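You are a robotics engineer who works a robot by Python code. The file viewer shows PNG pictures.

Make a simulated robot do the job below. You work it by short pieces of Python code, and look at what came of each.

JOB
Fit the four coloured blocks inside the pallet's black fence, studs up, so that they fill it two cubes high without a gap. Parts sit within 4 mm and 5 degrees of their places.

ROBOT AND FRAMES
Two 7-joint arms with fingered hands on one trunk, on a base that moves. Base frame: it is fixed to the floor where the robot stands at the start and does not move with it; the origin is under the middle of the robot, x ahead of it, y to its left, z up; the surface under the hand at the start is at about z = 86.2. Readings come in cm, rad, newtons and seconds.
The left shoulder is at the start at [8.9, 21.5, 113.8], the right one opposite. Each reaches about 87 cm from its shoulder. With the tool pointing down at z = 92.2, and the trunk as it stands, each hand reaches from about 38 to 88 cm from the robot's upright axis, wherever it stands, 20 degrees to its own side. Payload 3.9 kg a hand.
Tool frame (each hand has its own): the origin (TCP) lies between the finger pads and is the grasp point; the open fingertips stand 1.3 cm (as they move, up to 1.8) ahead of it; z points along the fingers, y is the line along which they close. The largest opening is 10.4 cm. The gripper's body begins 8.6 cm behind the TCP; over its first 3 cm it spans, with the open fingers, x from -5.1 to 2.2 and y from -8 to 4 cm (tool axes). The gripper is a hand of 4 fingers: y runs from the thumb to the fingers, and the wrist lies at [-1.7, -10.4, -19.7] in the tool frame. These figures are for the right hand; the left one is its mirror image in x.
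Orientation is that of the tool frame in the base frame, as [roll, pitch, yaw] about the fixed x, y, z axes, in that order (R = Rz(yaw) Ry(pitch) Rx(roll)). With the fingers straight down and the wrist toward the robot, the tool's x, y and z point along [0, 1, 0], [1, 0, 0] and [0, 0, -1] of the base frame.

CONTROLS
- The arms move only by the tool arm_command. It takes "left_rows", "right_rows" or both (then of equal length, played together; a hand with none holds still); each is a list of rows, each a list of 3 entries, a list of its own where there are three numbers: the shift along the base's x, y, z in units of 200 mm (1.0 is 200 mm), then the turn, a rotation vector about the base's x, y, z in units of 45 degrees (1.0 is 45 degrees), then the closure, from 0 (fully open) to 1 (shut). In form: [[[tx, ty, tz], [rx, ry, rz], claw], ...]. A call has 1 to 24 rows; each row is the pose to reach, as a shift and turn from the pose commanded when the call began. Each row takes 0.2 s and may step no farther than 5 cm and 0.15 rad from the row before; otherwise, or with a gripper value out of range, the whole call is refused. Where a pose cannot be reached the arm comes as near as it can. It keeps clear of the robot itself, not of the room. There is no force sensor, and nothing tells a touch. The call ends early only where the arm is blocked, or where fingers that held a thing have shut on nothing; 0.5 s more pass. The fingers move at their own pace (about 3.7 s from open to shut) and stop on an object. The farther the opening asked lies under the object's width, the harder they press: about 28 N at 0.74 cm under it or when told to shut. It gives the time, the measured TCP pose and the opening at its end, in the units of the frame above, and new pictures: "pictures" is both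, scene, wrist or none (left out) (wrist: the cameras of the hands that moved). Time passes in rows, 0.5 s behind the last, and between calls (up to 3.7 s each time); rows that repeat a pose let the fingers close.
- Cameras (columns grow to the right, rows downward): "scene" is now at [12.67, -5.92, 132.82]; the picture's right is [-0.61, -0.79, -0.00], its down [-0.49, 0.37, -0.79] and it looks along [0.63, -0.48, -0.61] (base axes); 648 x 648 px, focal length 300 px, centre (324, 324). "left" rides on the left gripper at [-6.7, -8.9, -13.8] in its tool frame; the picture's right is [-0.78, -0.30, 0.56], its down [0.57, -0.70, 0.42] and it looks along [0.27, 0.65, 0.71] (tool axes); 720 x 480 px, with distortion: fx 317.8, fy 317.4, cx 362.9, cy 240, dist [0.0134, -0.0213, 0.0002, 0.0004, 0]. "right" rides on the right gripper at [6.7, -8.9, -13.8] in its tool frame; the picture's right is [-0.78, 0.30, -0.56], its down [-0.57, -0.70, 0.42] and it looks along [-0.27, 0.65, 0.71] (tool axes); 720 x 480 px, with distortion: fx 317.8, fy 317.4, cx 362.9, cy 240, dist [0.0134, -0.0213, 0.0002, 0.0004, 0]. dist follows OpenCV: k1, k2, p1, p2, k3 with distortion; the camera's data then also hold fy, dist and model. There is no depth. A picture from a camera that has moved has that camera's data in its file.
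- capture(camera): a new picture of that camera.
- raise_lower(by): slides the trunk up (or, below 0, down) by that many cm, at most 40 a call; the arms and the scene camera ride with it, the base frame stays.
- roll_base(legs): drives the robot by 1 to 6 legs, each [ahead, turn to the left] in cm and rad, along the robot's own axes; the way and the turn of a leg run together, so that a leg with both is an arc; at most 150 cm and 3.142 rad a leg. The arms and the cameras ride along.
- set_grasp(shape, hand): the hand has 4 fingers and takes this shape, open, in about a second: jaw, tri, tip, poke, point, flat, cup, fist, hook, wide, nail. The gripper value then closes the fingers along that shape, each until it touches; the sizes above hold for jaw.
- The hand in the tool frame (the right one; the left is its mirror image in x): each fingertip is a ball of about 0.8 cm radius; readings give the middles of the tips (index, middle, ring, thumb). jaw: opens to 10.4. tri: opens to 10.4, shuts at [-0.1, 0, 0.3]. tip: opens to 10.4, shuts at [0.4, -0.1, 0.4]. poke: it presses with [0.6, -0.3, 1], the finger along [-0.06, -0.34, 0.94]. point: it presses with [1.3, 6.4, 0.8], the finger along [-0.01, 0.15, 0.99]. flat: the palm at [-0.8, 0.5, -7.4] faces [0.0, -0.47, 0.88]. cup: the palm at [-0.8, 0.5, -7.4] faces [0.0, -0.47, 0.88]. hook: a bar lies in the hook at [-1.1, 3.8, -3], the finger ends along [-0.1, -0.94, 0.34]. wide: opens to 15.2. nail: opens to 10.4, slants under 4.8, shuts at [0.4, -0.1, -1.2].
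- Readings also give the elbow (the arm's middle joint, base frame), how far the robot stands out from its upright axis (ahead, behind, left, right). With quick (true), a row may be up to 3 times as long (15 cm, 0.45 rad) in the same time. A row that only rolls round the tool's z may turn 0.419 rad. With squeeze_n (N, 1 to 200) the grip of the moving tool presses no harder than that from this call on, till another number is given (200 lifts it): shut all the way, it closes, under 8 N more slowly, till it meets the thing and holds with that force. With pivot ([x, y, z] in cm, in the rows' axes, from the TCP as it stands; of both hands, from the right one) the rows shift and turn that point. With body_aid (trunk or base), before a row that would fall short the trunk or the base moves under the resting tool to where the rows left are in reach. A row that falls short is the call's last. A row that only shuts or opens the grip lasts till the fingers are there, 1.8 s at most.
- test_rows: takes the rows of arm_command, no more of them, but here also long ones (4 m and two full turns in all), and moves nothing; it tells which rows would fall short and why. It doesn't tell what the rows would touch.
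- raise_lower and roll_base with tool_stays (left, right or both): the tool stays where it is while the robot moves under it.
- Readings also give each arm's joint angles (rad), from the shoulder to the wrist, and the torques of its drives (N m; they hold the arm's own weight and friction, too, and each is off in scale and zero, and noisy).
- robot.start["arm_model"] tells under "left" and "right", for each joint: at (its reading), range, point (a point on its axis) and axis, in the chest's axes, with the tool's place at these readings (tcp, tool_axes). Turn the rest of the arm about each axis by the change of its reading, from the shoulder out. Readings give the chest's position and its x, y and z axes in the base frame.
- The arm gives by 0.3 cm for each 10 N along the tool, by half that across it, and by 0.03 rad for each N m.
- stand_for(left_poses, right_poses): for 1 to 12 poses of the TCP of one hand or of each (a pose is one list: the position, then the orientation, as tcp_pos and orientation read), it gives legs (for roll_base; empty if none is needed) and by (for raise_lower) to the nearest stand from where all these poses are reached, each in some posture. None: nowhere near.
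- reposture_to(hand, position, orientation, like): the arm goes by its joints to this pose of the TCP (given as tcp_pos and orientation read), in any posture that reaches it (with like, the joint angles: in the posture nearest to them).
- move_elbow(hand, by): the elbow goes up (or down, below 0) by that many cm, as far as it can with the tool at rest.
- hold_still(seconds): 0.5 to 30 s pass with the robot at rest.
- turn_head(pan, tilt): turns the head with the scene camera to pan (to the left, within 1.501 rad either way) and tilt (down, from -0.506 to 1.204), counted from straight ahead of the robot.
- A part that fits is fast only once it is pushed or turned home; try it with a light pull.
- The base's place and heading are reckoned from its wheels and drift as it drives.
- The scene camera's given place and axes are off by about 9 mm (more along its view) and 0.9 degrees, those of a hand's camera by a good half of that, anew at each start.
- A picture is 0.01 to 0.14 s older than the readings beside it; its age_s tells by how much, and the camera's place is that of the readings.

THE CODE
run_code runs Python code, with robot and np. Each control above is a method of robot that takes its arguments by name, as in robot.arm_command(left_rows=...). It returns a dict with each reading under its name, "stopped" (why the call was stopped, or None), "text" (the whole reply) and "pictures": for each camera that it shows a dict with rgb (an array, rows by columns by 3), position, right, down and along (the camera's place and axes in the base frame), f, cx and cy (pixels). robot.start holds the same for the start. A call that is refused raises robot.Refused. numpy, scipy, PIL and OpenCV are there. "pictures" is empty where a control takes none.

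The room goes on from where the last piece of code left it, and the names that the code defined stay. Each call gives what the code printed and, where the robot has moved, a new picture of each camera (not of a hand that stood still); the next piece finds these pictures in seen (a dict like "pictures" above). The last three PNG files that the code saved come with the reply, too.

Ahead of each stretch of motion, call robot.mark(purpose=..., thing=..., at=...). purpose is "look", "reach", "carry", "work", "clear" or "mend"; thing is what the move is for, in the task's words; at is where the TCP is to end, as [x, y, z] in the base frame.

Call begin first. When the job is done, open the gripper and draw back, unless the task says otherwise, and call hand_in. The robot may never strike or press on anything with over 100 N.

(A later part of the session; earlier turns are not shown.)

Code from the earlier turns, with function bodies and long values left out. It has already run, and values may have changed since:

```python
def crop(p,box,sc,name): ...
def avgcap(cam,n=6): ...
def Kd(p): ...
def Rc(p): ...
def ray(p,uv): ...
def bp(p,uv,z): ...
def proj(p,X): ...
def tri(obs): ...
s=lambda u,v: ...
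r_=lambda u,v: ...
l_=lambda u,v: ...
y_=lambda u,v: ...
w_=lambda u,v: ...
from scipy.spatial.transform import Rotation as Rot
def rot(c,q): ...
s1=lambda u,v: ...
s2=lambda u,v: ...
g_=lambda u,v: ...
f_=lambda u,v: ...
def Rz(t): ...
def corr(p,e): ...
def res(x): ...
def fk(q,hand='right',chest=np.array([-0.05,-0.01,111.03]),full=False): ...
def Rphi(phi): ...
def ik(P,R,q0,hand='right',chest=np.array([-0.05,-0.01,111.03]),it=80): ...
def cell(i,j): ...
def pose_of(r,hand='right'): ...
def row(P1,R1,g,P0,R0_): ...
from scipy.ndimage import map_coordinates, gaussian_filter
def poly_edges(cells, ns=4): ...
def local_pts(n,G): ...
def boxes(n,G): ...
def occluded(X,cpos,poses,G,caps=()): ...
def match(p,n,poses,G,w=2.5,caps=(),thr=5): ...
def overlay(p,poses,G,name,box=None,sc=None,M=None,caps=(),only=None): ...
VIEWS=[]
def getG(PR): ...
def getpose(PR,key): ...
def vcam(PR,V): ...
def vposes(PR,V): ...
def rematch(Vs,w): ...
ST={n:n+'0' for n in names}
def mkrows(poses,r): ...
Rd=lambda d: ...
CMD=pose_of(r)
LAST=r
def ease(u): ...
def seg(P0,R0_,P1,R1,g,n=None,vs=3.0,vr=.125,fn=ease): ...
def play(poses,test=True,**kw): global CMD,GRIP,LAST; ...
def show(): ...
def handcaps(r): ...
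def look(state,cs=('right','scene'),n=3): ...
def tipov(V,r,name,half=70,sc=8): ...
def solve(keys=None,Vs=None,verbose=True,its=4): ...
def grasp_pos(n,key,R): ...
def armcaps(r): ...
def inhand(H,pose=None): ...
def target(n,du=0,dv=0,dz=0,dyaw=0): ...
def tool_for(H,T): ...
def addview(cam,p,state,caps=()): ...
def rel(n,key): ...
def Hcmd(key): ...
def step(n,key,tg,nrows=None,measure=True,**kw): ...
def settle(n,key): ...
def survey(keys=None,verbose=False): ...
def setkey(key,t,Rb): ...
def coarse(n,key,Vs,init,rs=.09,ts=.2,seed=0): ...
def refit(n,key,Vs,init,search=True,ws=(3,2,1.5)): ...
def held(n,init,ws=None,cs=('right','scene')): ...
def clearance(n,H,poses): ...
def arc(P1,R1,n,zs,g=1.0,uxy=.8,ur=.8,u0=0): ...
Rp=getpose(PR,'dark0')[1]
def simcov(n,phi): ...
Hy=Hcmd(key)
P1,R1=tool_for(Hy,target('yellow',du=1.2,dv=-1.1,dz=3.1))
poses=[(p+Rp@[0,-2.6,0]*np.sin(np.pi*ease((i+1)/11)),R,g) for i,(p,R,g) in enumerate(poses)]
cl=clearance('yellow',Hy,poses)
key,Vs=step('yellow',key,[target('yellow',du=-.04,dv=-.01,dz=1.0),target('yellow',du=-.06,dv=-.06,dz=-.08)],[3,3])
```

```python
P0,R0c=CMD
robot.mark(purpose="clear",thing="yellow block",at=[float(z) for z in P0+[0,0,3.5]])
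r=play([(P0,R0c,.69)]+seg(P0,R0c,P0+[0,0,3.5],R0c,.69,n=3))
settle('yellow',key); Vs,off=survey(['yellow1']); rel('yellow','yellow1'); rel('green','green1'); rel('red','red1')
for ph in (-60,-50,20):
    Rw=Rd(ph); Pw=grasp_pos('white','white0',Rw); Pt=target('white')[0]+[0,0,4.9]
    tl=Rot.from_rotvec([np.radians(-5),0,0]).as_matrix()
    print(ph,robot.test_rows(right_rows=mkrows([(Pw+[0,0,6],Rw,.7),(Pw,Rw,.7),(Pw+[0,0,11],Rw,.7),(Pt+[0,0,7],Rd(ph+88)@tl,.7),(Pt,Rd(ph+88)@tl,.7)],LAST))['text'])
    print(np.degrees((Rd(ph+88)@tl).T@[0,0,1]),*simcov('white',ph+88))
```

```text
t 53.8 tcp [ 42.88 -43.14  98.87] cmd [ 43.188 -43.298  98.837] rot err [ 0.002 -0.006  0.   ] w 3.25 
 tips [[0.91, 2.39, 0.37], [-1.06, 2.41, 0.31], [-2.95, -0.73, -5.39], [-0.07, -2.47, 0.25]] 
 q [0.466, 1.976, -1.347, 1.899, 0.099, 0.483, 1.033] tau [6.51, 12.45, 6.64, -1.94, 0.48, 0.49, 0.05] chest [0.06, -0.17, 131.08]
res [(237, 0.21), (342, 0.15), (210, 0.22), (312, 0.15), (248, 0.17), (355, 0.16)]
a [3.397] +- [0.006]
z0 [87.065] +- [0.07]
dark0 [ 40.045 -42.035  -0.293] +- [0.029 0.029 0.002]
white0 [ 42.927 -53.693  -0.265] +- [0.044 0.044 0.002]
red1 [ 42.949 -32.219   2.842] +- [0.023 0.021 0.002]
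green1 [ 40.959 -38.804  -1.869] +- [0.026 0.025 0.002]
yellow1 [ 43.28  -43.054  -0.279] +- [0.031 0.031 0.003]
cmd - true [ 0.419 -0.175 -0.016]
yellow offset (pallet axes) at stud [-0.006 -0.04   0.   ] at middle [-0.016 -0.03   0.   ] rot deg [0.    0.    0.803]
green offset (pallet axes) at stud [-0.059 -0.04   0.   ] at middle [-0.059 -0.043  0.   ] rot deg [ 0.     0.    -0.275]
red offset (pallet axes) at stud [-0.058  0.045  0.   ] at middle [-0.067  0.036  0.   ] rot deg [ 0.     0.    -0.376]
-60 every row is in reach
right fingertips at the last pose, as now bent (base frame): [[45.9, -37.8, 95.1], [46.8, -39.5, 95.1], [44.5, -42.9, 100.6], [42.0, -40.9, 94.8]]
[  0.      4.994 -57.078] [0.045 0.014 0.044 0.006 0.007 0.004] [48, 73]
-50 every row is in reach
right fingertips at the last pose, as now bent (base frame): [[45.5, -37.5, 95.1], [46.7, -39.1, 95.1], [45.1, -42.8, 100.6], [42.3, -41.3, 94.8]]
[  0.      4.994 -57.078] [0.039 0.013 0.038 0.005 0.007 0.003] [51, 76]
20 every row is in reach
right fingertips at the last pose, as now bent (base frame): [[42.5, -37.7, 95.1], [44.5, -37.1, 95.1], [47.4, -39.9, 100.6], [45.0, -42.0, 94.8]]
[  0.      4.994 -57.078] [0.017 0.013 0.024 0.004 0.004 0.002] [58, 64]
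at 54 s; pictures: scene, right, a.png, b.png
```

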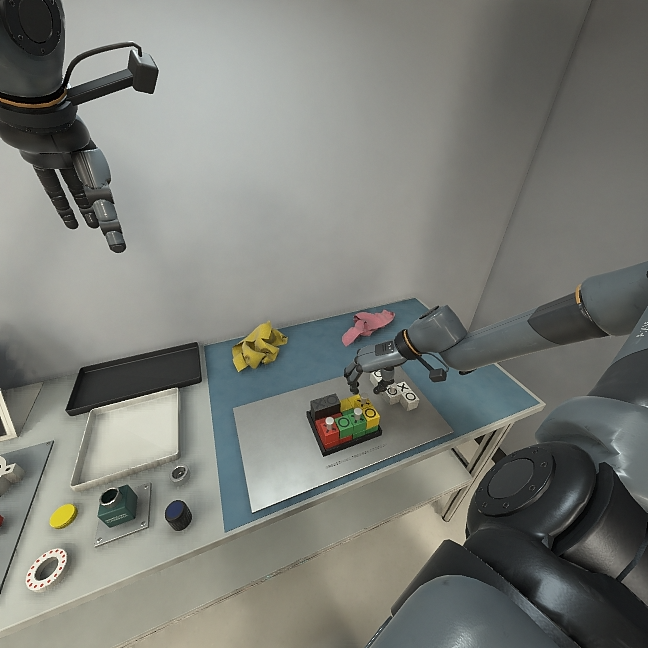

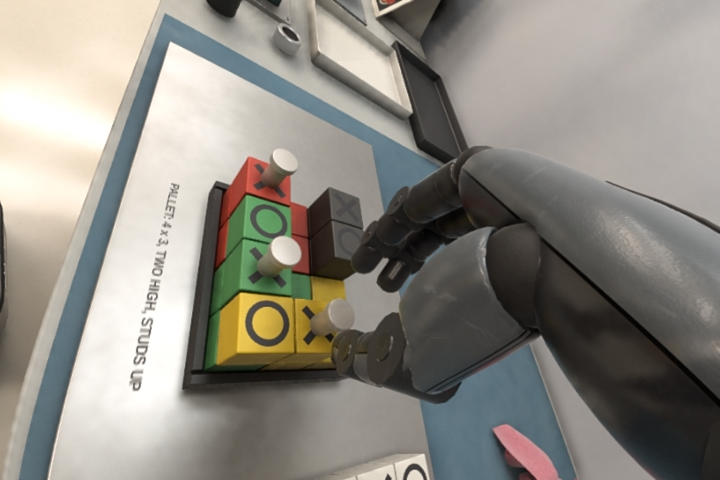

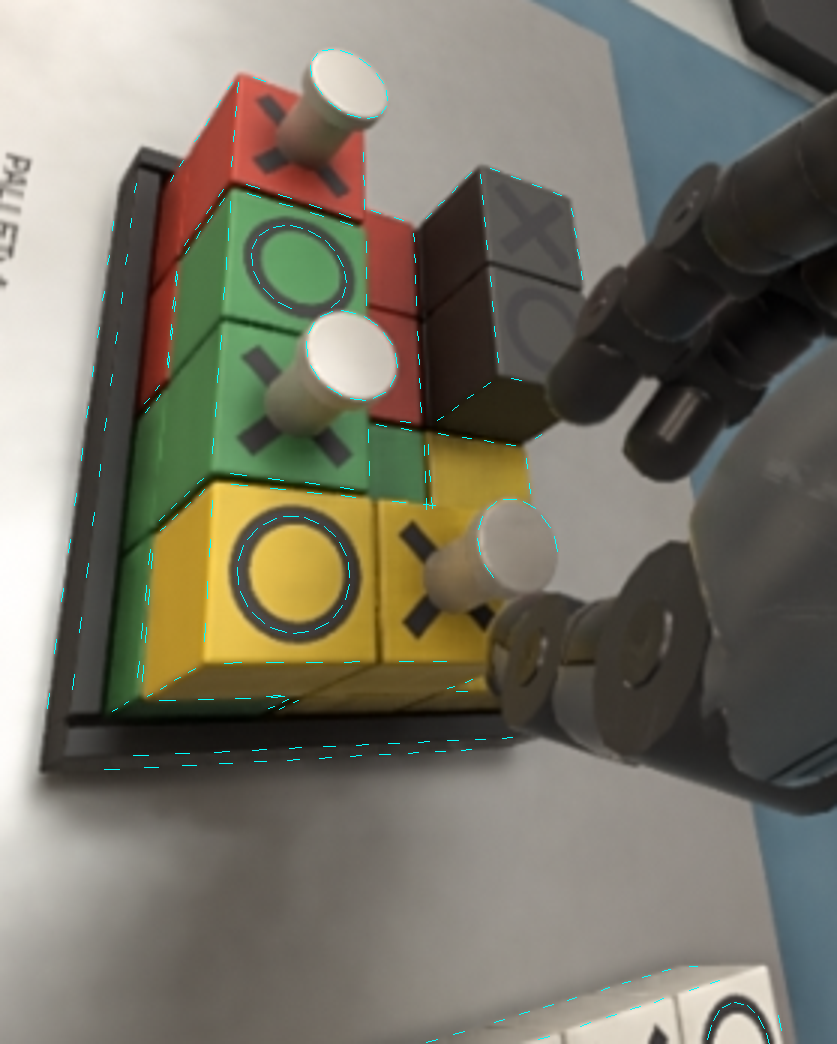

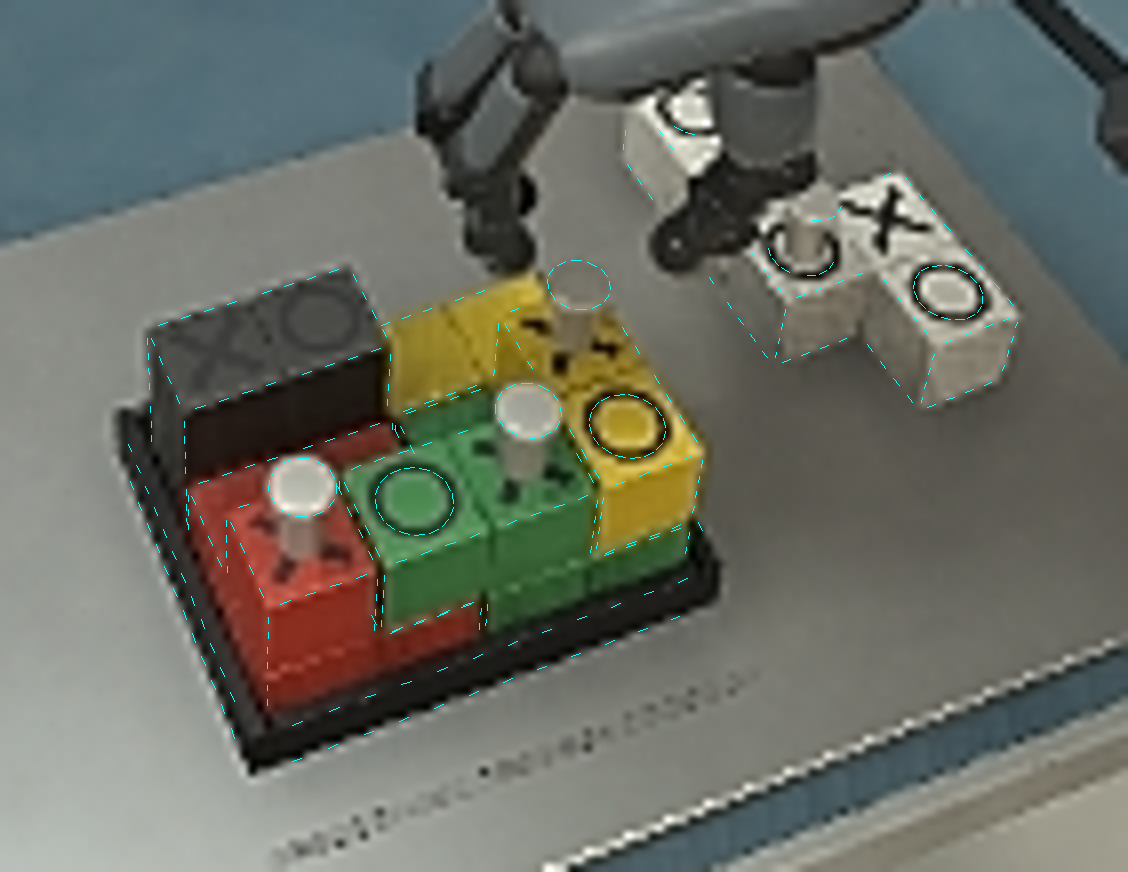

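```python
Rw=Rd(-60); Pw=grasp_pos('white','white0',Rw)+[.2,-.1,.1]
robot.mark(purpose="reach",thing="white block",at=[float(z) for z in Pw])
poses=arc(Pw+[0,0,3.2],Rw,18,[(.3,99.3),(.6,98.3)],g=.69,uxy=.9,ur=1.0)
r=play(poses)
Vs,off=survey([]); rel('yellow','yellow1'); rel('green','green1')
```

```text
t 58.0 tcp [ 43.   -53.55  95.3 ] cmd [ 43.179 -53.624  95.274] rot err [-0.    -0.001 -0.004] w 3.24 
 tips [[0.91, 2.39, 0.37], [-1.06, 2.41, 0.31], [-2.95, -0.73, -5.39], [-0.07, -2.47, 0.25]] 
 q [1.41, 1.862, -2.283, 2.075, 0.496, -0.859, 2.189] tau [7.94, 3.94, 6.44, -0.77, -0.69, -0.44, -0.02] chest [0.1, -0.17, 131.04]
res [(210, 0.21), (312, 0.15), (248, 0.18), (355, 0.15), (120, 0.34), (390, 0.16)]
a [3.397] +- [0.005]
z0 [87.071] +- [0.069]
dark0 [ 40.035 -42.029  -0.294] +- [0.025 0.025 0.002]
white0 [ 42.911 -53.686  -0.265] +- [0.038 0.038 0.002]
red1 [ 42.945 -32.217   2.841] +- [0.022 0.019 0.002]
green1 [ 40.95  -38.801  -1.87 ] +- [0.023 0.022 0.002]
yellow1 [ 43.271 -43.06   -0.283] +- [0.026 0.025 0.002]
cmd - true [ 0.131 -0.073 -0.02 ]
yellow offset (pallet axes) at stud [-0.    -0.049  0.   ] at middle [-0.008 -0.041  0.   ] rot deg [0.    0.    0.645]
green offset (pallet axes) at stud [-0.06  -0.042  0.   ] at middle [-0.06  -0.045  0.   ] rot deg [ 0.     0.    -0.268]
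at 58 s; pictures: scene, right, a.png, b.png
```

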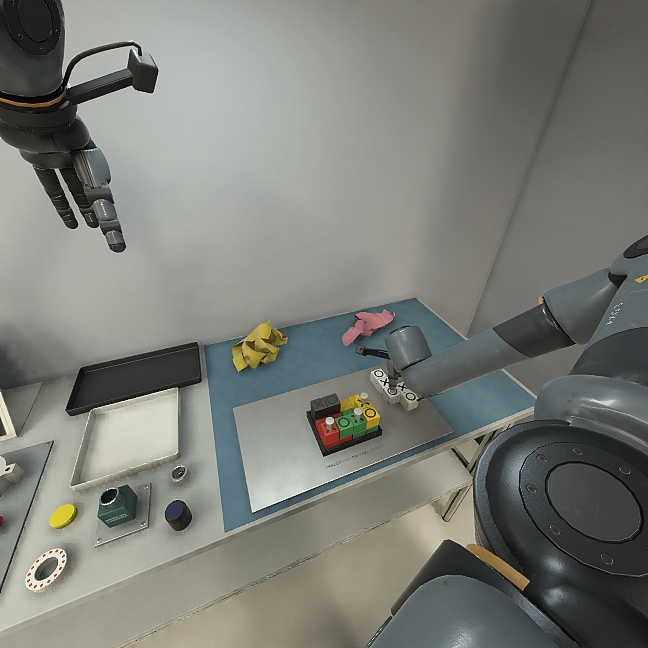

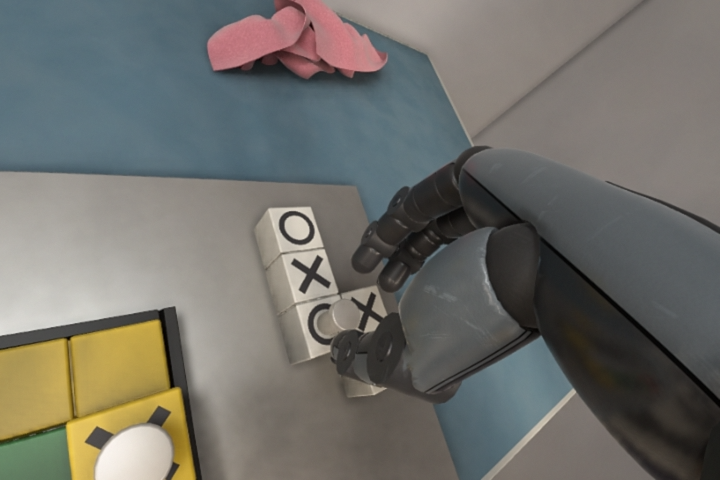

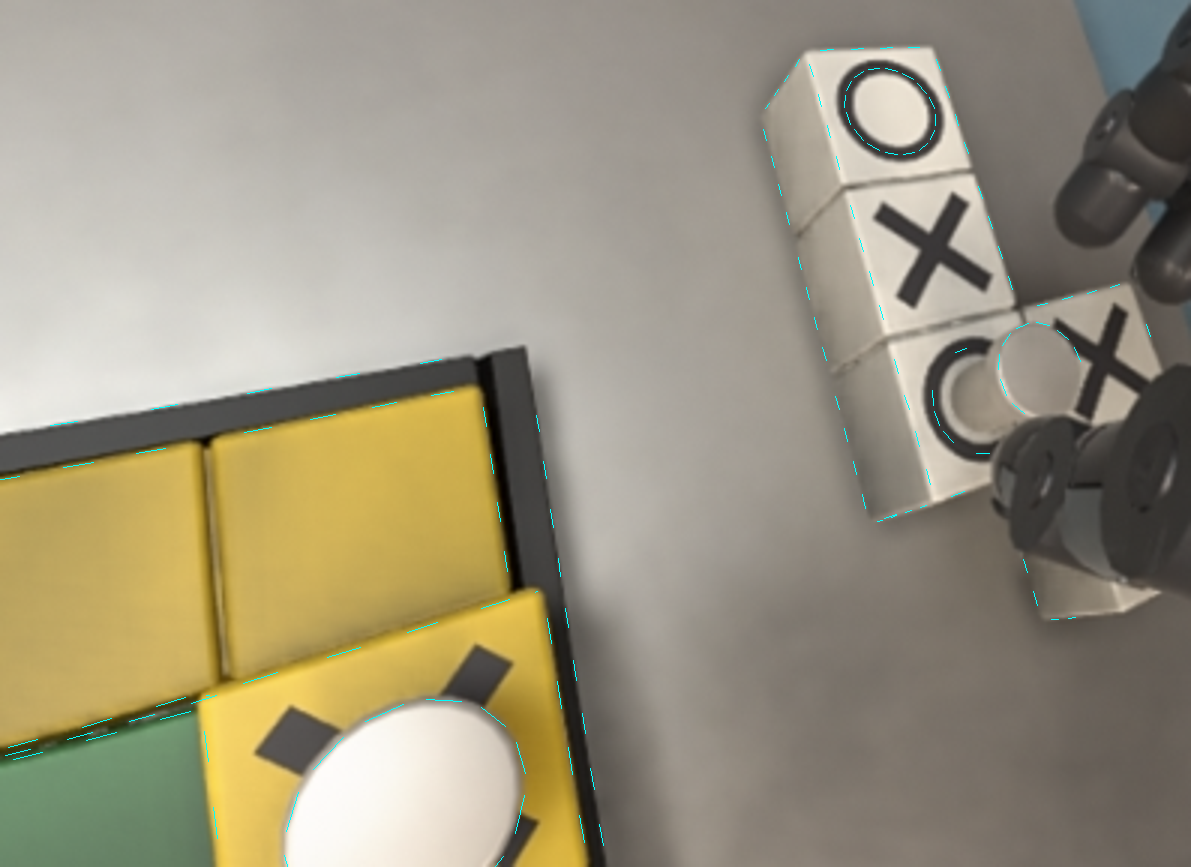

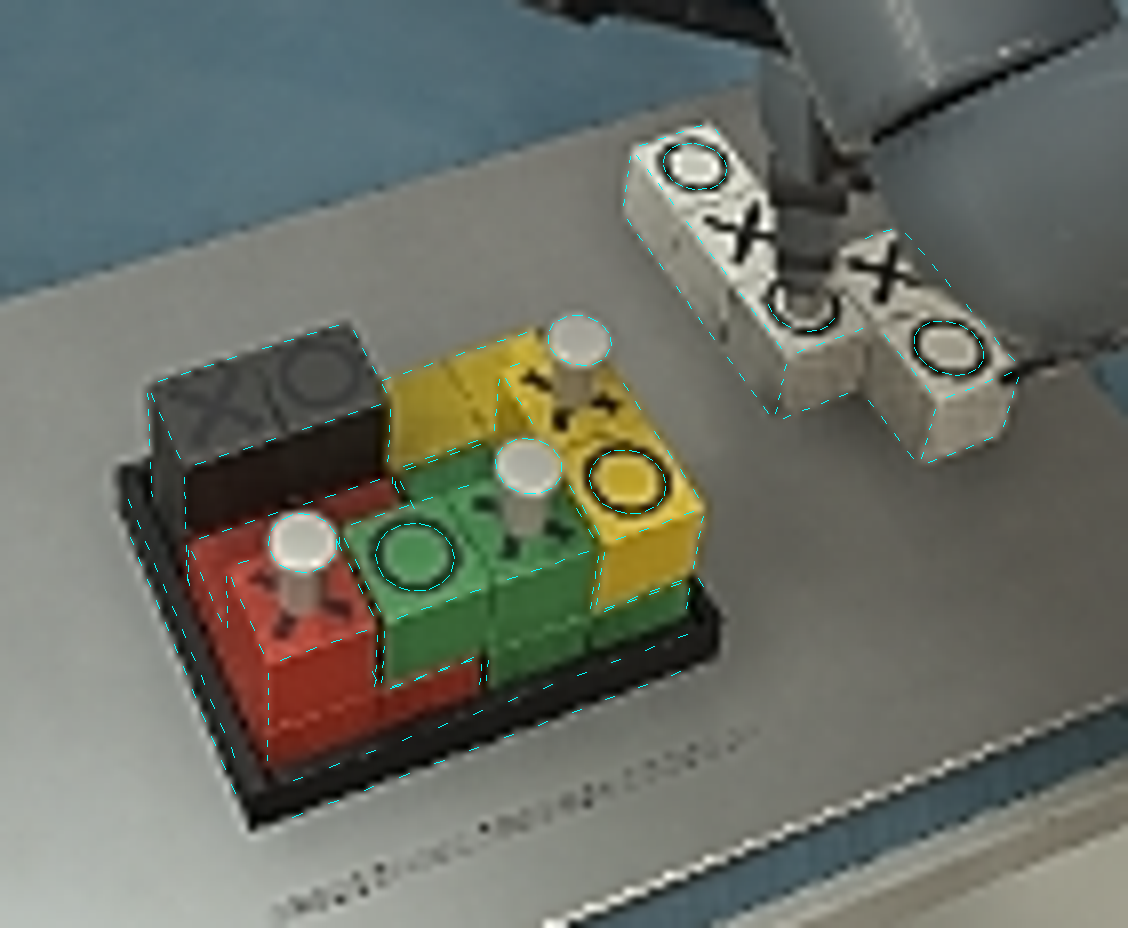

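```python
_lp=local_pts
XC={'red':[(0,0,2)],'green':[(0,0,2)],'yellow':[(0,0,2)],'white':[(1,0,1),(0,-1,1)],'dark':[(2,3,2)]}
def local_pts(n,G):
    o=[[z] for z in _lp(n,G)]; up=np.array([0,0,1.]); sc=np.array([G['a'],G['a'],G['h']])
    def add(X,T):
        m=len(X)
        for l,z in zip(o,(X,T,np.tile(up,(m,1)),np.tile(up,(m,1)),np.full(m,2))): l.append(z)
    for c in XC[n]:
        rs=np.array([.6,.9,1.2]) if n in('white','dark') else np.array([1.15])
        for th in np.pi/4+np.arange(4)*np.pi/2:
            d=np.array([np.cos(th),np.sin(th),0]); add(np.array(c)*sc+np.outer(rs,d),np.tile(d,(len(rs),1)))
    if n=='dark':
        th=np.arange(16)*np.pi/8; d=np.c_[np.cos(th),np.sin(th),0*th]; add(np.array([2,2,2])*sc+d*(G['ro']+G['ri'])/2,np.cross(up,d))
    return [np.concatenate(z) for z in o]
_match=match
def match(p,n,poses,G,w=2.5,caps=(),thr=5):
    # marks: middle between the two flanks of the dark stroke
    I,U,N=_match(p,n,poses,G,w,caps,thr)
    if len(I)==0: return I,U,N
    t,R=poses[n]; X,T,N1,N2,kind=local_pts(n,G); keep=np.ones(len(I),bool)
    for k,i in enumerate(I):
        if kind[i]!=2: continue
        e=proj(p,np.array([X[i],X[i]+.19*np.cross(T[i],[0,0,1])])@R.T+t); hw=abs((e[1]-e[0])@N[k])
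        ss=np.arange(-hw-w-1,hw+w+1,.1); Q=e[0]+ss[:,None]*N[k]
        g=np.gradient(gaussian_filter(map_coordinates(p['sm'].sum(2) if 'gs' not in p else p['gs'],[Q[:,1],Q[:,0]],order=1),4),.1)
        cs=np.arange(-w,w+.01,.05); h2=max(hw,1.0); a_=-np.interp(cs-h2,ss,g); b_=np.interp(cs+h2,ss,g); j=np.argmax(a_+b_)
        if min(a_[j],b_[j])<3 or j in(0,len(cs)-1): keep[k]=False
        U[k]=e[0]+cs[j]*N[k]
    return I[keep],U[keep],N[keep]
_av=addview
def addview(cam,p,state,caps=()):
    V=_av(cam,p,state,caps); V['p']['gs']=V['p']['sm'].sum(2); return V
for V in VIEWS: V['p']['gs']=V['p']['sm'].sum(2)
rematch(VIEWS,1.5); solve(its=3,verbose=['a','h','g','fi','z0','ro','e_right']+list(ST.values()))
for n in('red','green','yellow'): rel(n,n+'1')
Pw=grasp_pos('white','white0',Rw)+[.12,-.07,.08]
r=play(seg(*CMD,Pw,Rw,.69,n=3)+[(Pw,Rw,1.0)],squeeze_n=15)
Hw=Hcmd('white0')
robot.mark(purpose="carry",thing="white block",at=[float(z) for z in tool_for(Hw,target('white'))[0]])
if r is not None and r['right_grip_width']>.2:
    r=play(seg(*CMD,CMD[0]+[0,0,6],CMD[1],1.0,n=5))
    key,Vs,HH=held('white',inhand(Hw,CMD))
```

```text
res [(223, 0.2), (345, 0.15), (268, 0.18), (394, 0.14), (136, 0.29), (431, 0.15)]
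e_right [ 0.147 -0.03   0.916 -0.015 -0.011 -0.006] +- [0.044 0.037 0.054 0.001 0.001 0.001]
a [3.398] +- [0.005]
h [3.371] +- [0.007]
g [0.073] +- [0.001]
z0 [87.063] +- [0.069]
fi [0.058] +- [0.008]
ro [1.318] +- [0.005]
dark0 [ 40.037 -42.029  -0.294] +- [0.025 0.025 0.002]
white0 [ 42.916 -53.682  -0.266] +- [0.038 0.038 0.002]
red1 [ 42.944 -32.221   2.84 ] +- [0.022 0.019 0.002]
green1 [ 40.949 -38.803  -1.87 ] +- [0.023 0.022 0.002]
yellow1 [ 43.277 -43.058  -0.283] +- [0.026 0.025 0.002]
red offset (pallet axes) at stud [-0.061  0.036  0.   ] at middle [-0.071  0.026  0.   ] rot deg [ 0.     0.    -0.422]
green offset (pallet axes) at stud [-0.062 -0.046  0.   ] at middle [-0.062 -0.05   0.   ] rot deg [ 0.     0.    -0.294]
yellow offset (pallet axes) at stud [ 0.002 -0.046  0.   ] at middle [-0.005 -0.039  0.   ] rot deg [0.    0.    0.631]
t 60.9 tcp [ 42.86 -53.46  92.13] cmd [ 43.089 -53.583  92.063] rot err [-0.    -0.001 -0.001] w 0.88 
 tips [[0.79, 1.06, 0.21], [-1.16, 0.9, 0.34], [-3.04, -0.71, -5.87], [-0.03, -1.18, 0.2]] 
 q [1.241, 1.78, -2.187, 2.016, 0.426, -0.829, 2.297] tau [8.2, 6.4, 6.37, -1.03, -0.73, -0.47, 0.07] chest [0.09, -0.04, 130.85]
t 62.4 tcp [ 42.97 -53.57  98.1 ] cmd [ 43.089 -53.583  98.063] rot err [ 0.002 -0.    -0.001] w 0.75 
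 tips [[0.79, 1.1, 0.39], [-1.09, 0.85, 0.41], [-2.99, -0.53, -6.41], [0.04, -0.98, 0.17]] 
 q [1.316, 1.944, -2.107, 2.143, 0.567, -0.904, 2.08] tau [8.31, 5.92, 8.12, -1.2, -1.09, -0.5, 0.0] chest [0.11, -0.06, 130.85]
res [(113, 0.23), (391, 0.16)]
white_43 [ 42.864 -53.17   93.11   -0.328   0.125   0.029] +- [0.021 0.03  0.05  0.004 0.004 0.005]
stud foot in tool [-0.02   0.015  1.647] tilt deg [7.153 1.637] up in tool [-2.092  6.905] matches [70, 91]
at 62 s; pictures: scene, right, a.png, b.png
```

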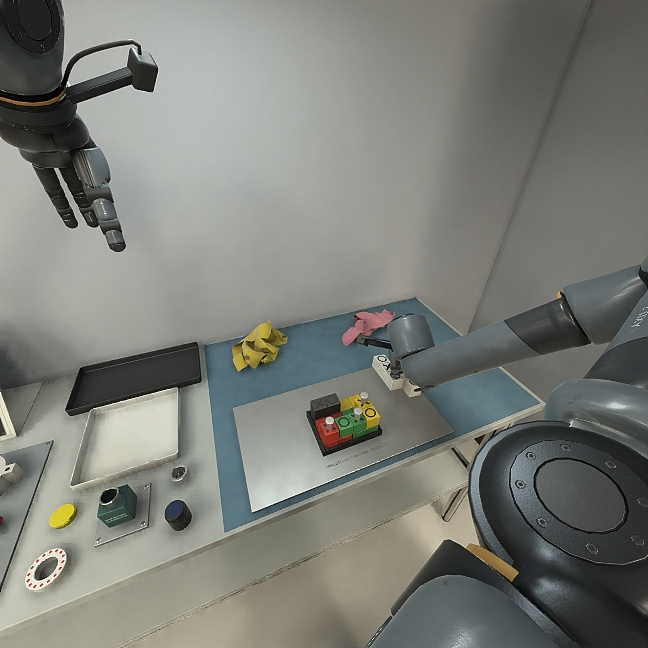

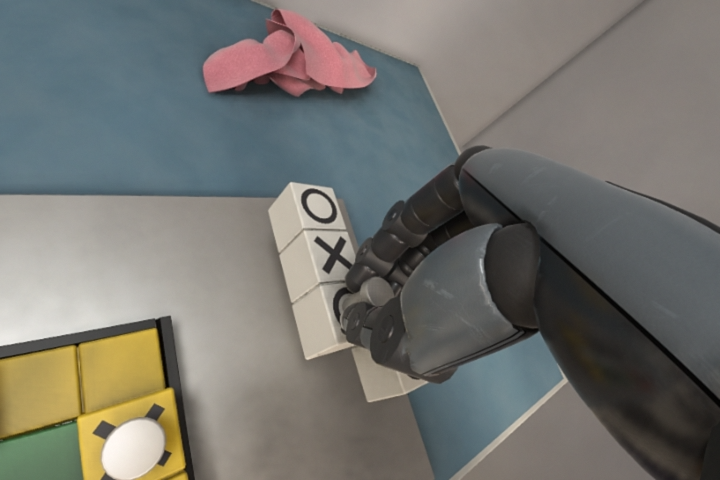

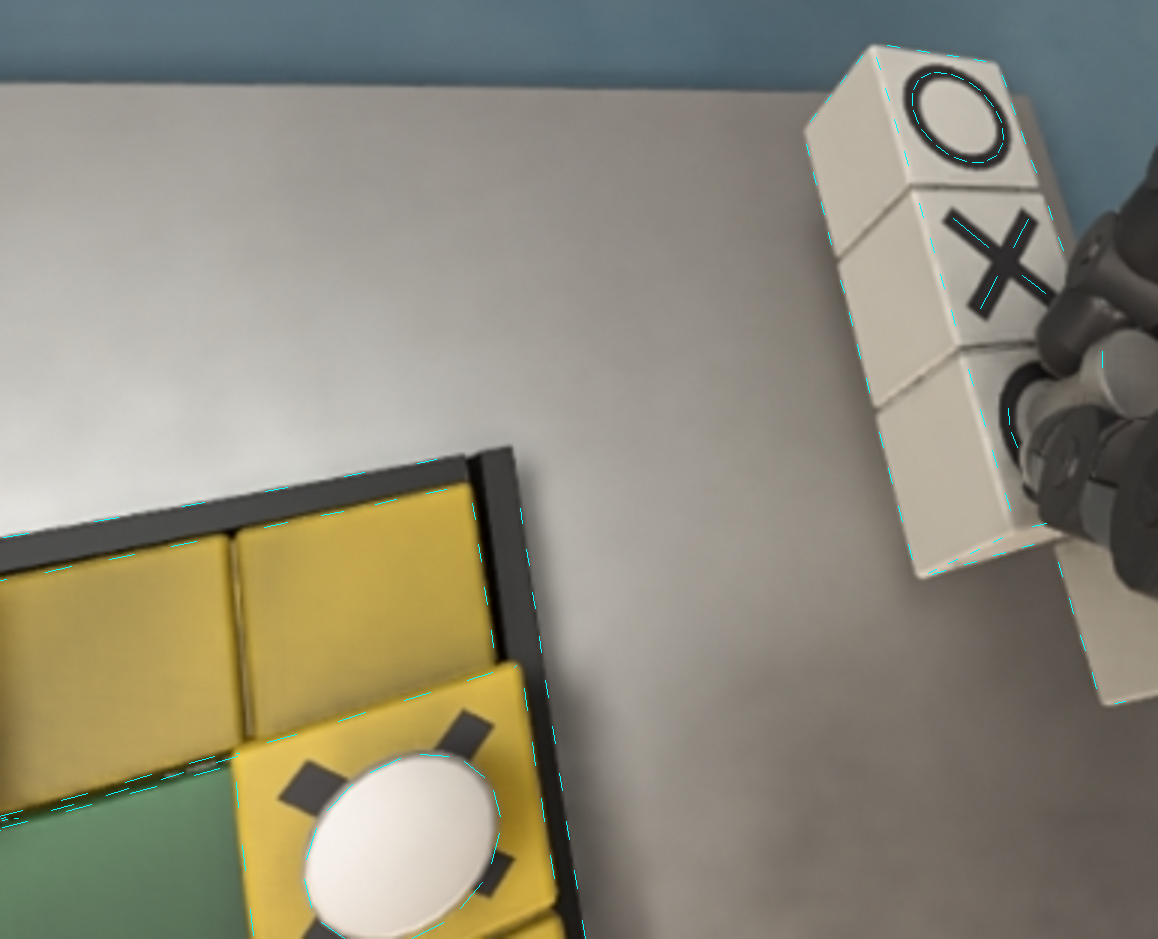

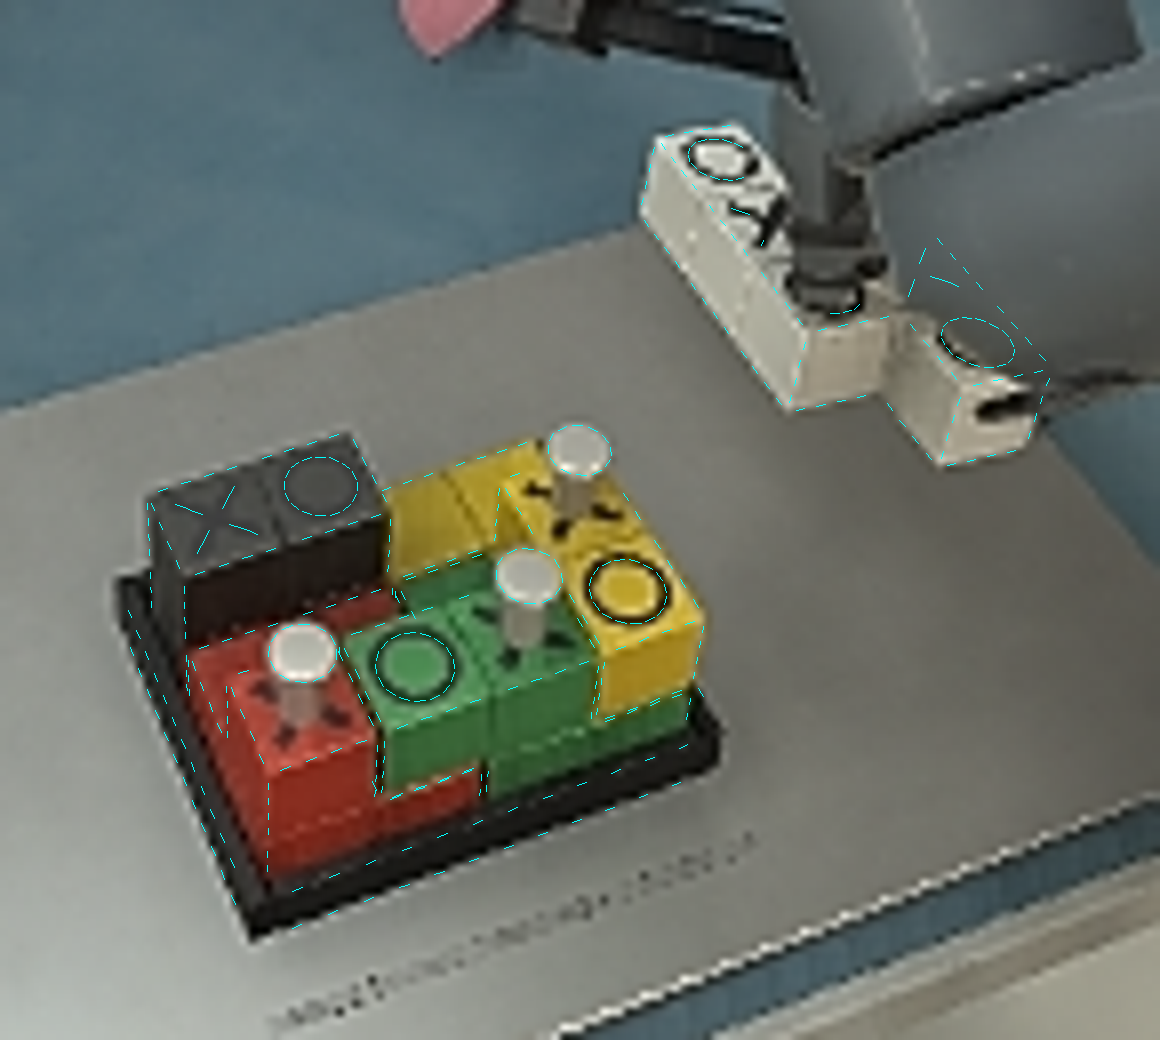

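```python
Hw=Hcmd(key); P1,R1=tool_for(Hw,target('white',du=.6,dv=.6,dz=4.7))
poses=arc(P1,R1,20,[(.3,103.0),(.7,102.8)],uxy=.85,ur=.85,u0=.05); cl=clearance('white',Hw,poses); print(cl)
if min(cl)>.8:
    r=play(poses)
    if r is not None:
        key,Vs,HH=held('white',inhand(Hw,CMD)); rel('white',key); print('slip',np.degrees(Rot.from_matrix(Hcmd(key)[1]@Hw[1].T).as_rotvec()))
```

```text
[6.7, 6.8, 6.8, 6.3, 5.5, 4.5, 3.4, 2.4, 2.0, 1.8, 1.8, 1.7, 1.7, 1.6, 1.7, 1.7, 1.6, 1.5, 1.5, 1.4]
t 66.7 tcp [ 44.71 -39.25 100.04] cmd [ 44.812 -39.286 100.104] rot err [ 0.002 -0.001 -0.002] w 0.68 
 tips [[0.78, 1.11, 0.3], [-1.09, 0.85, 0.41], [-2.99, -0.53, -6.41], [0.02, -1.08, 0.16]] 
 q [0.707, 2.012, -1.536, 2.136, 0.358, 0.155, 0.976] tau [7.88, 10.97, 7.81, -0.37, 0.07, 0.61, 0.03] chest [0.13, -0.08, 130.85]
res [(260, 0.27), (335, 0.17)]
white_45 [ 44.995 -39.112  95.091   1.291   0.009  -0.006] +- [0.034 0.015 0.04  0.004 0.005 0.005]
stud foot in tool [0.01  0.084 1.602] tilt deg [ 0.505 -0.35 ] up in tool [-2.307  6.555] matches [69, 104]
white offset (pallet axes) at stud [0.503 0.831 4.657] at middle [0.484 0.85  4.676] rot deg [ 0.583 -0.193  0.8  ]
slip [-0.595  0.334 -0.743]
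at 67 s; pictures: scene, right, a.png, b.png
```

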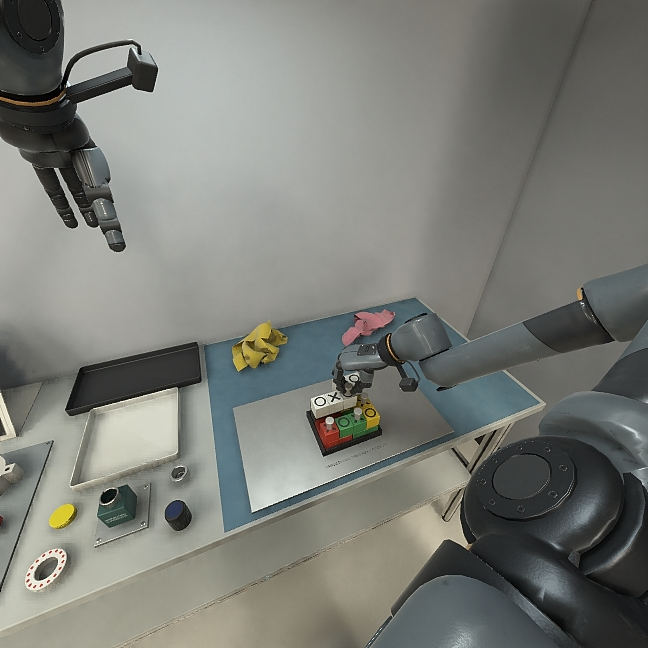

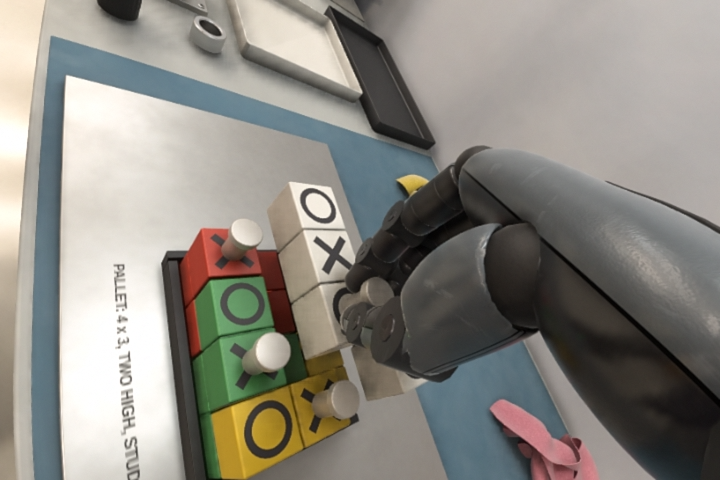

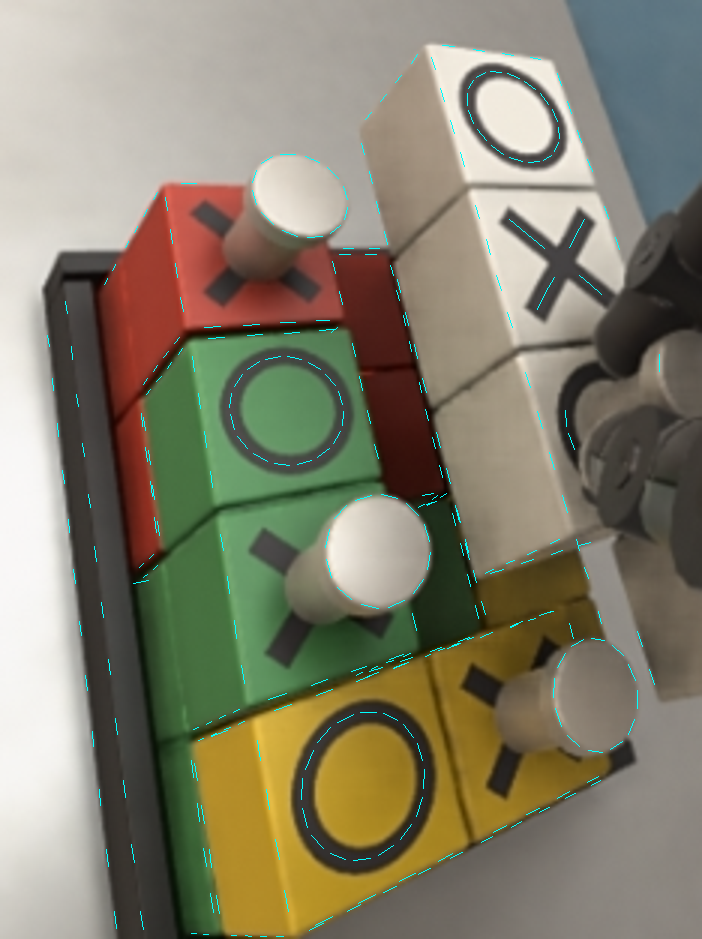

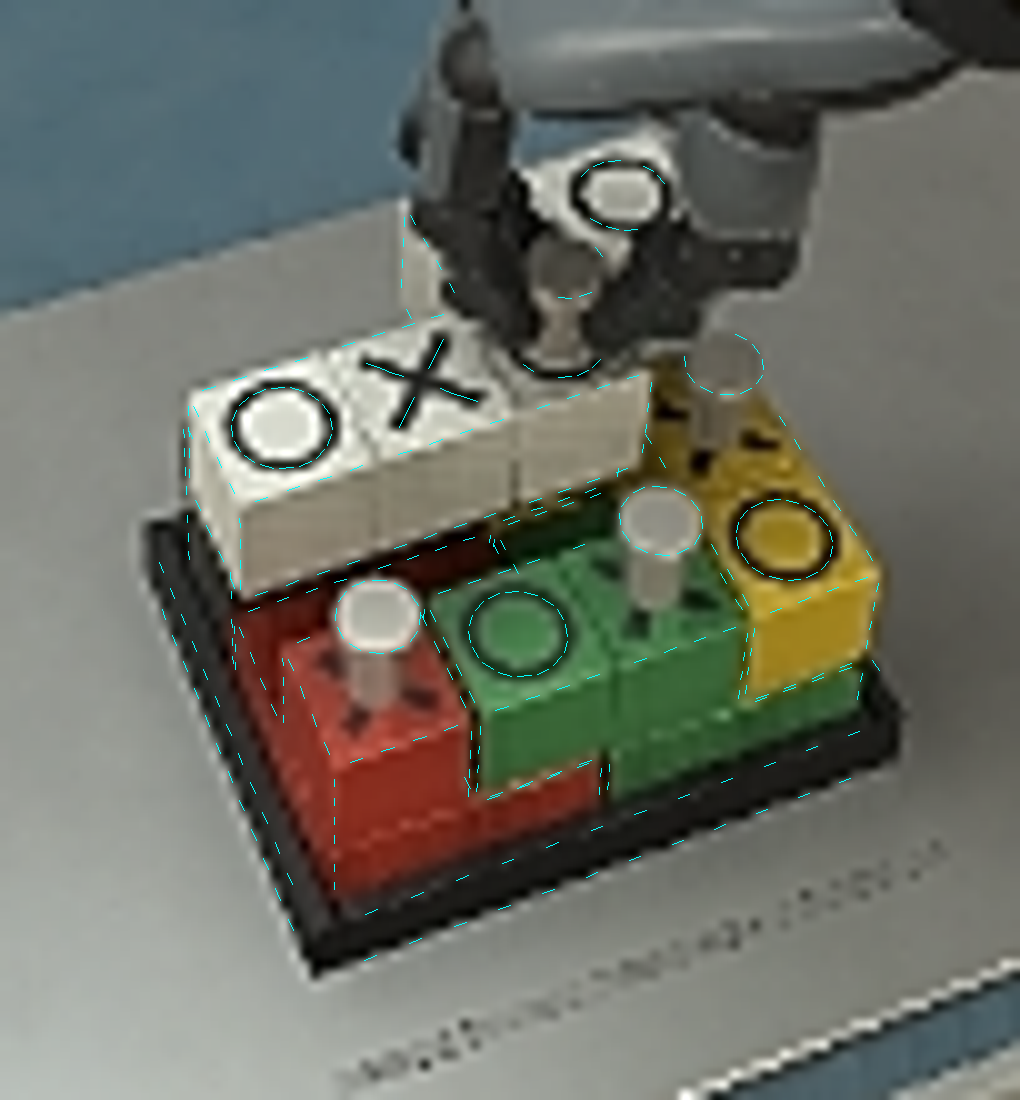

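```python
key,Vs=step('white',key,[target('white',du=0,dv=-.02,dz=3.7)],[4])
```

```text
t 68.1 tcp [ 43.91 -39.91  99.04] cmd [ 44.113 -39.909  99.149] rot err [ 0.002 -0.002 -0.002] w 0.68 
 tips [[0.78, 1.11, 0.3], [-1.09, 0.85, 0.41], [-2.99, -0.53, -6.41], [0.02, -1.08, 0.16]] 
 q [0.771, 2.016, -1.623, 2.161, 0.499, 0.127, 0.819] tau [7.16, 10.01, 7.83, -0.7, -0.21, 0.89, 0.12] chest [0.12, -0.07, 130.85]
res [(229, 0.23), (315, 0.15)]
white_47 [ 44.293 -39.76   94.164   1.28    0.003   0.002] +- [0.037 0.017 0.044 0.005 0.006 0.005]
stud foot in tool [-0.018  0.229  1.544] tilt deg [0.162 0.101] up in tool [-2.539  6.606] matches [61, 98]
white offset (pallet axes) at stud [0.018 0.007 3.731] at middle [0.014 0.011 3.73 ] rot deg [0.125 0.144 0.177]
slip [-0.004  0.209 -0.154]
at 68 s; pictures: scene, right, a.png, b.png
```

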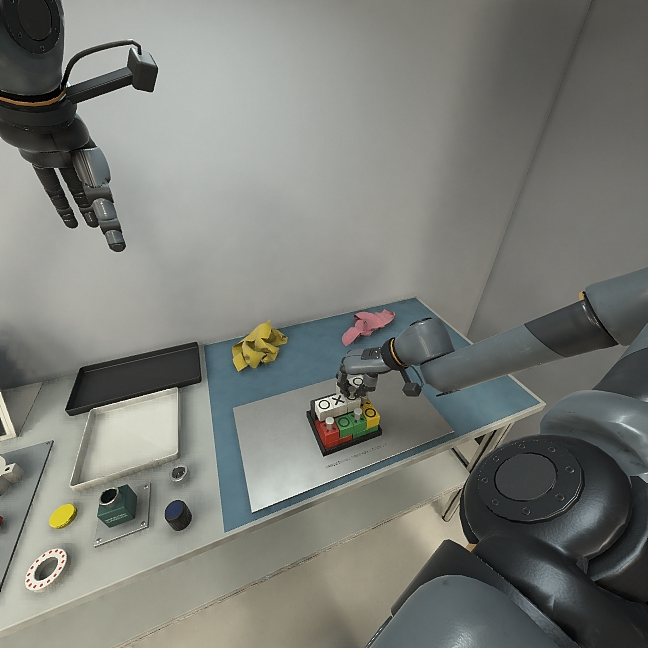

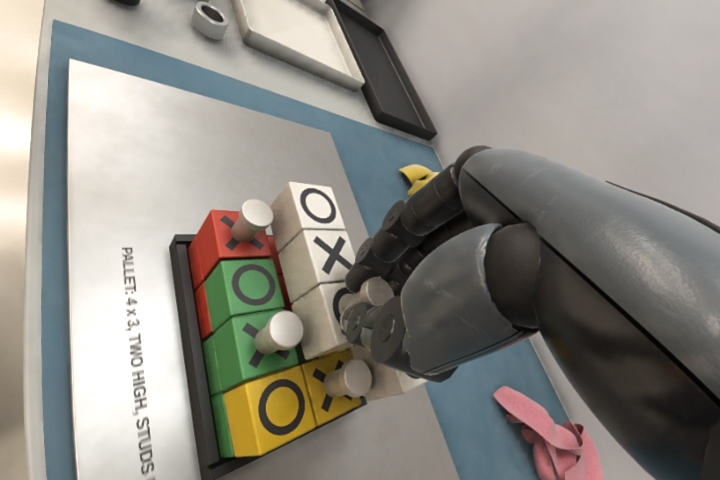

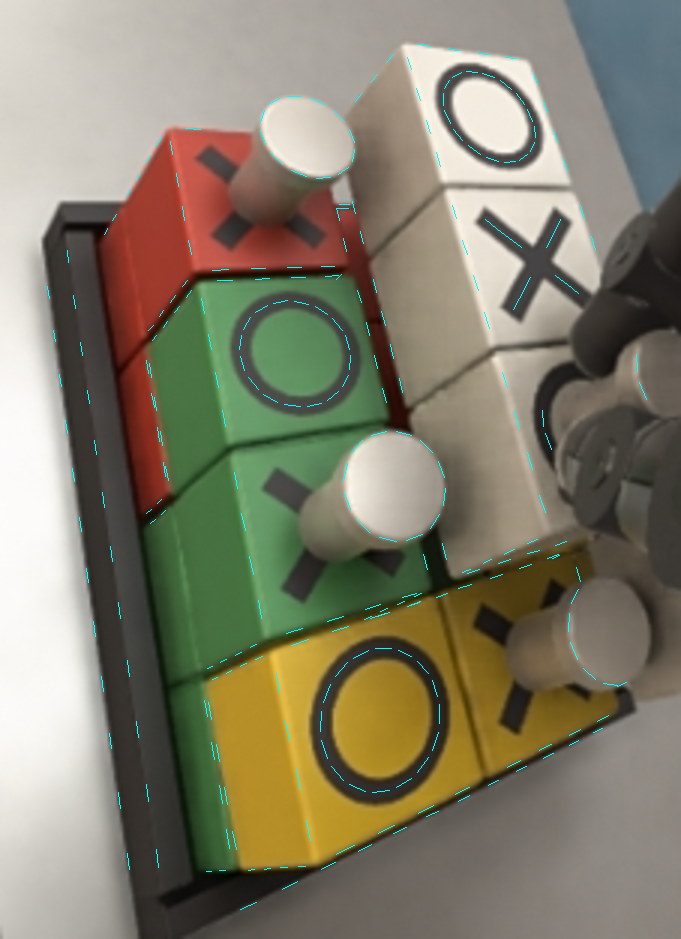

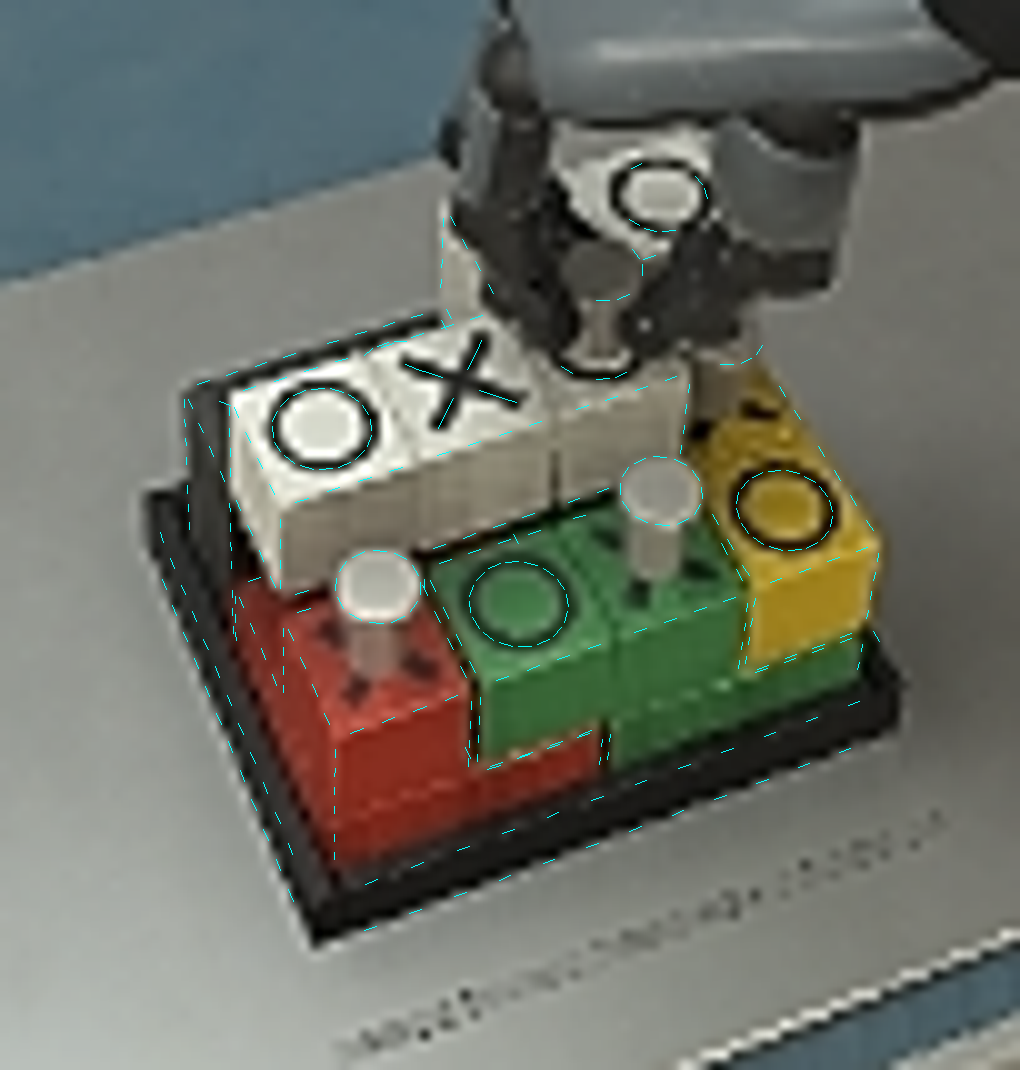

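```python
key,Vs=step('white',key,[target('white',du=0.01,dv=-.01,dz=2.7)],[3])
```

```text
t 68.9 tcp [ 43.96 -39.88  98.19] cmd [ 44.091 -39.908  98.118] rot err [ 0.006 -0.001  0.   ] w 0.68 
 tips [[0.78, 1.11, 0.3], [-1.09, 0.85, 0.41], [-2.99, -0.53, -6.41], [0.02, -1.08, 0.16]] 
 q [0.841, 1.993, -1.7, 2.169, 0.639, 0.103, 0.668] tau [7.65, 10.09, 7.65, -0.19, -0.22, 0.9, 0.02] chest [0.11, -0.06, 130.85]
res [(223, 0.26), (306, 0.16)]
white_49 [ 44.307 -39.735  93.198   1.276  -0.003  -0.021] +- [0.05  0.019 0.045 0.005 0.006 0.007]
stud foot in tool [0.059 0.125 1.646] tilt deg [-0.174 -1.23 ] up in tool [-1.569  5.701] matches [55, 87]
white offset (pallet axes) at stud [0.025 0.036 2.765] at middle [0.025 0.035 2.798] rot deg [ 0.19  -1.227 -0.019]
slip [-0.965 -0.782 -0.025]
at 69 s; pictures: scene, right, a.png, b.png
```

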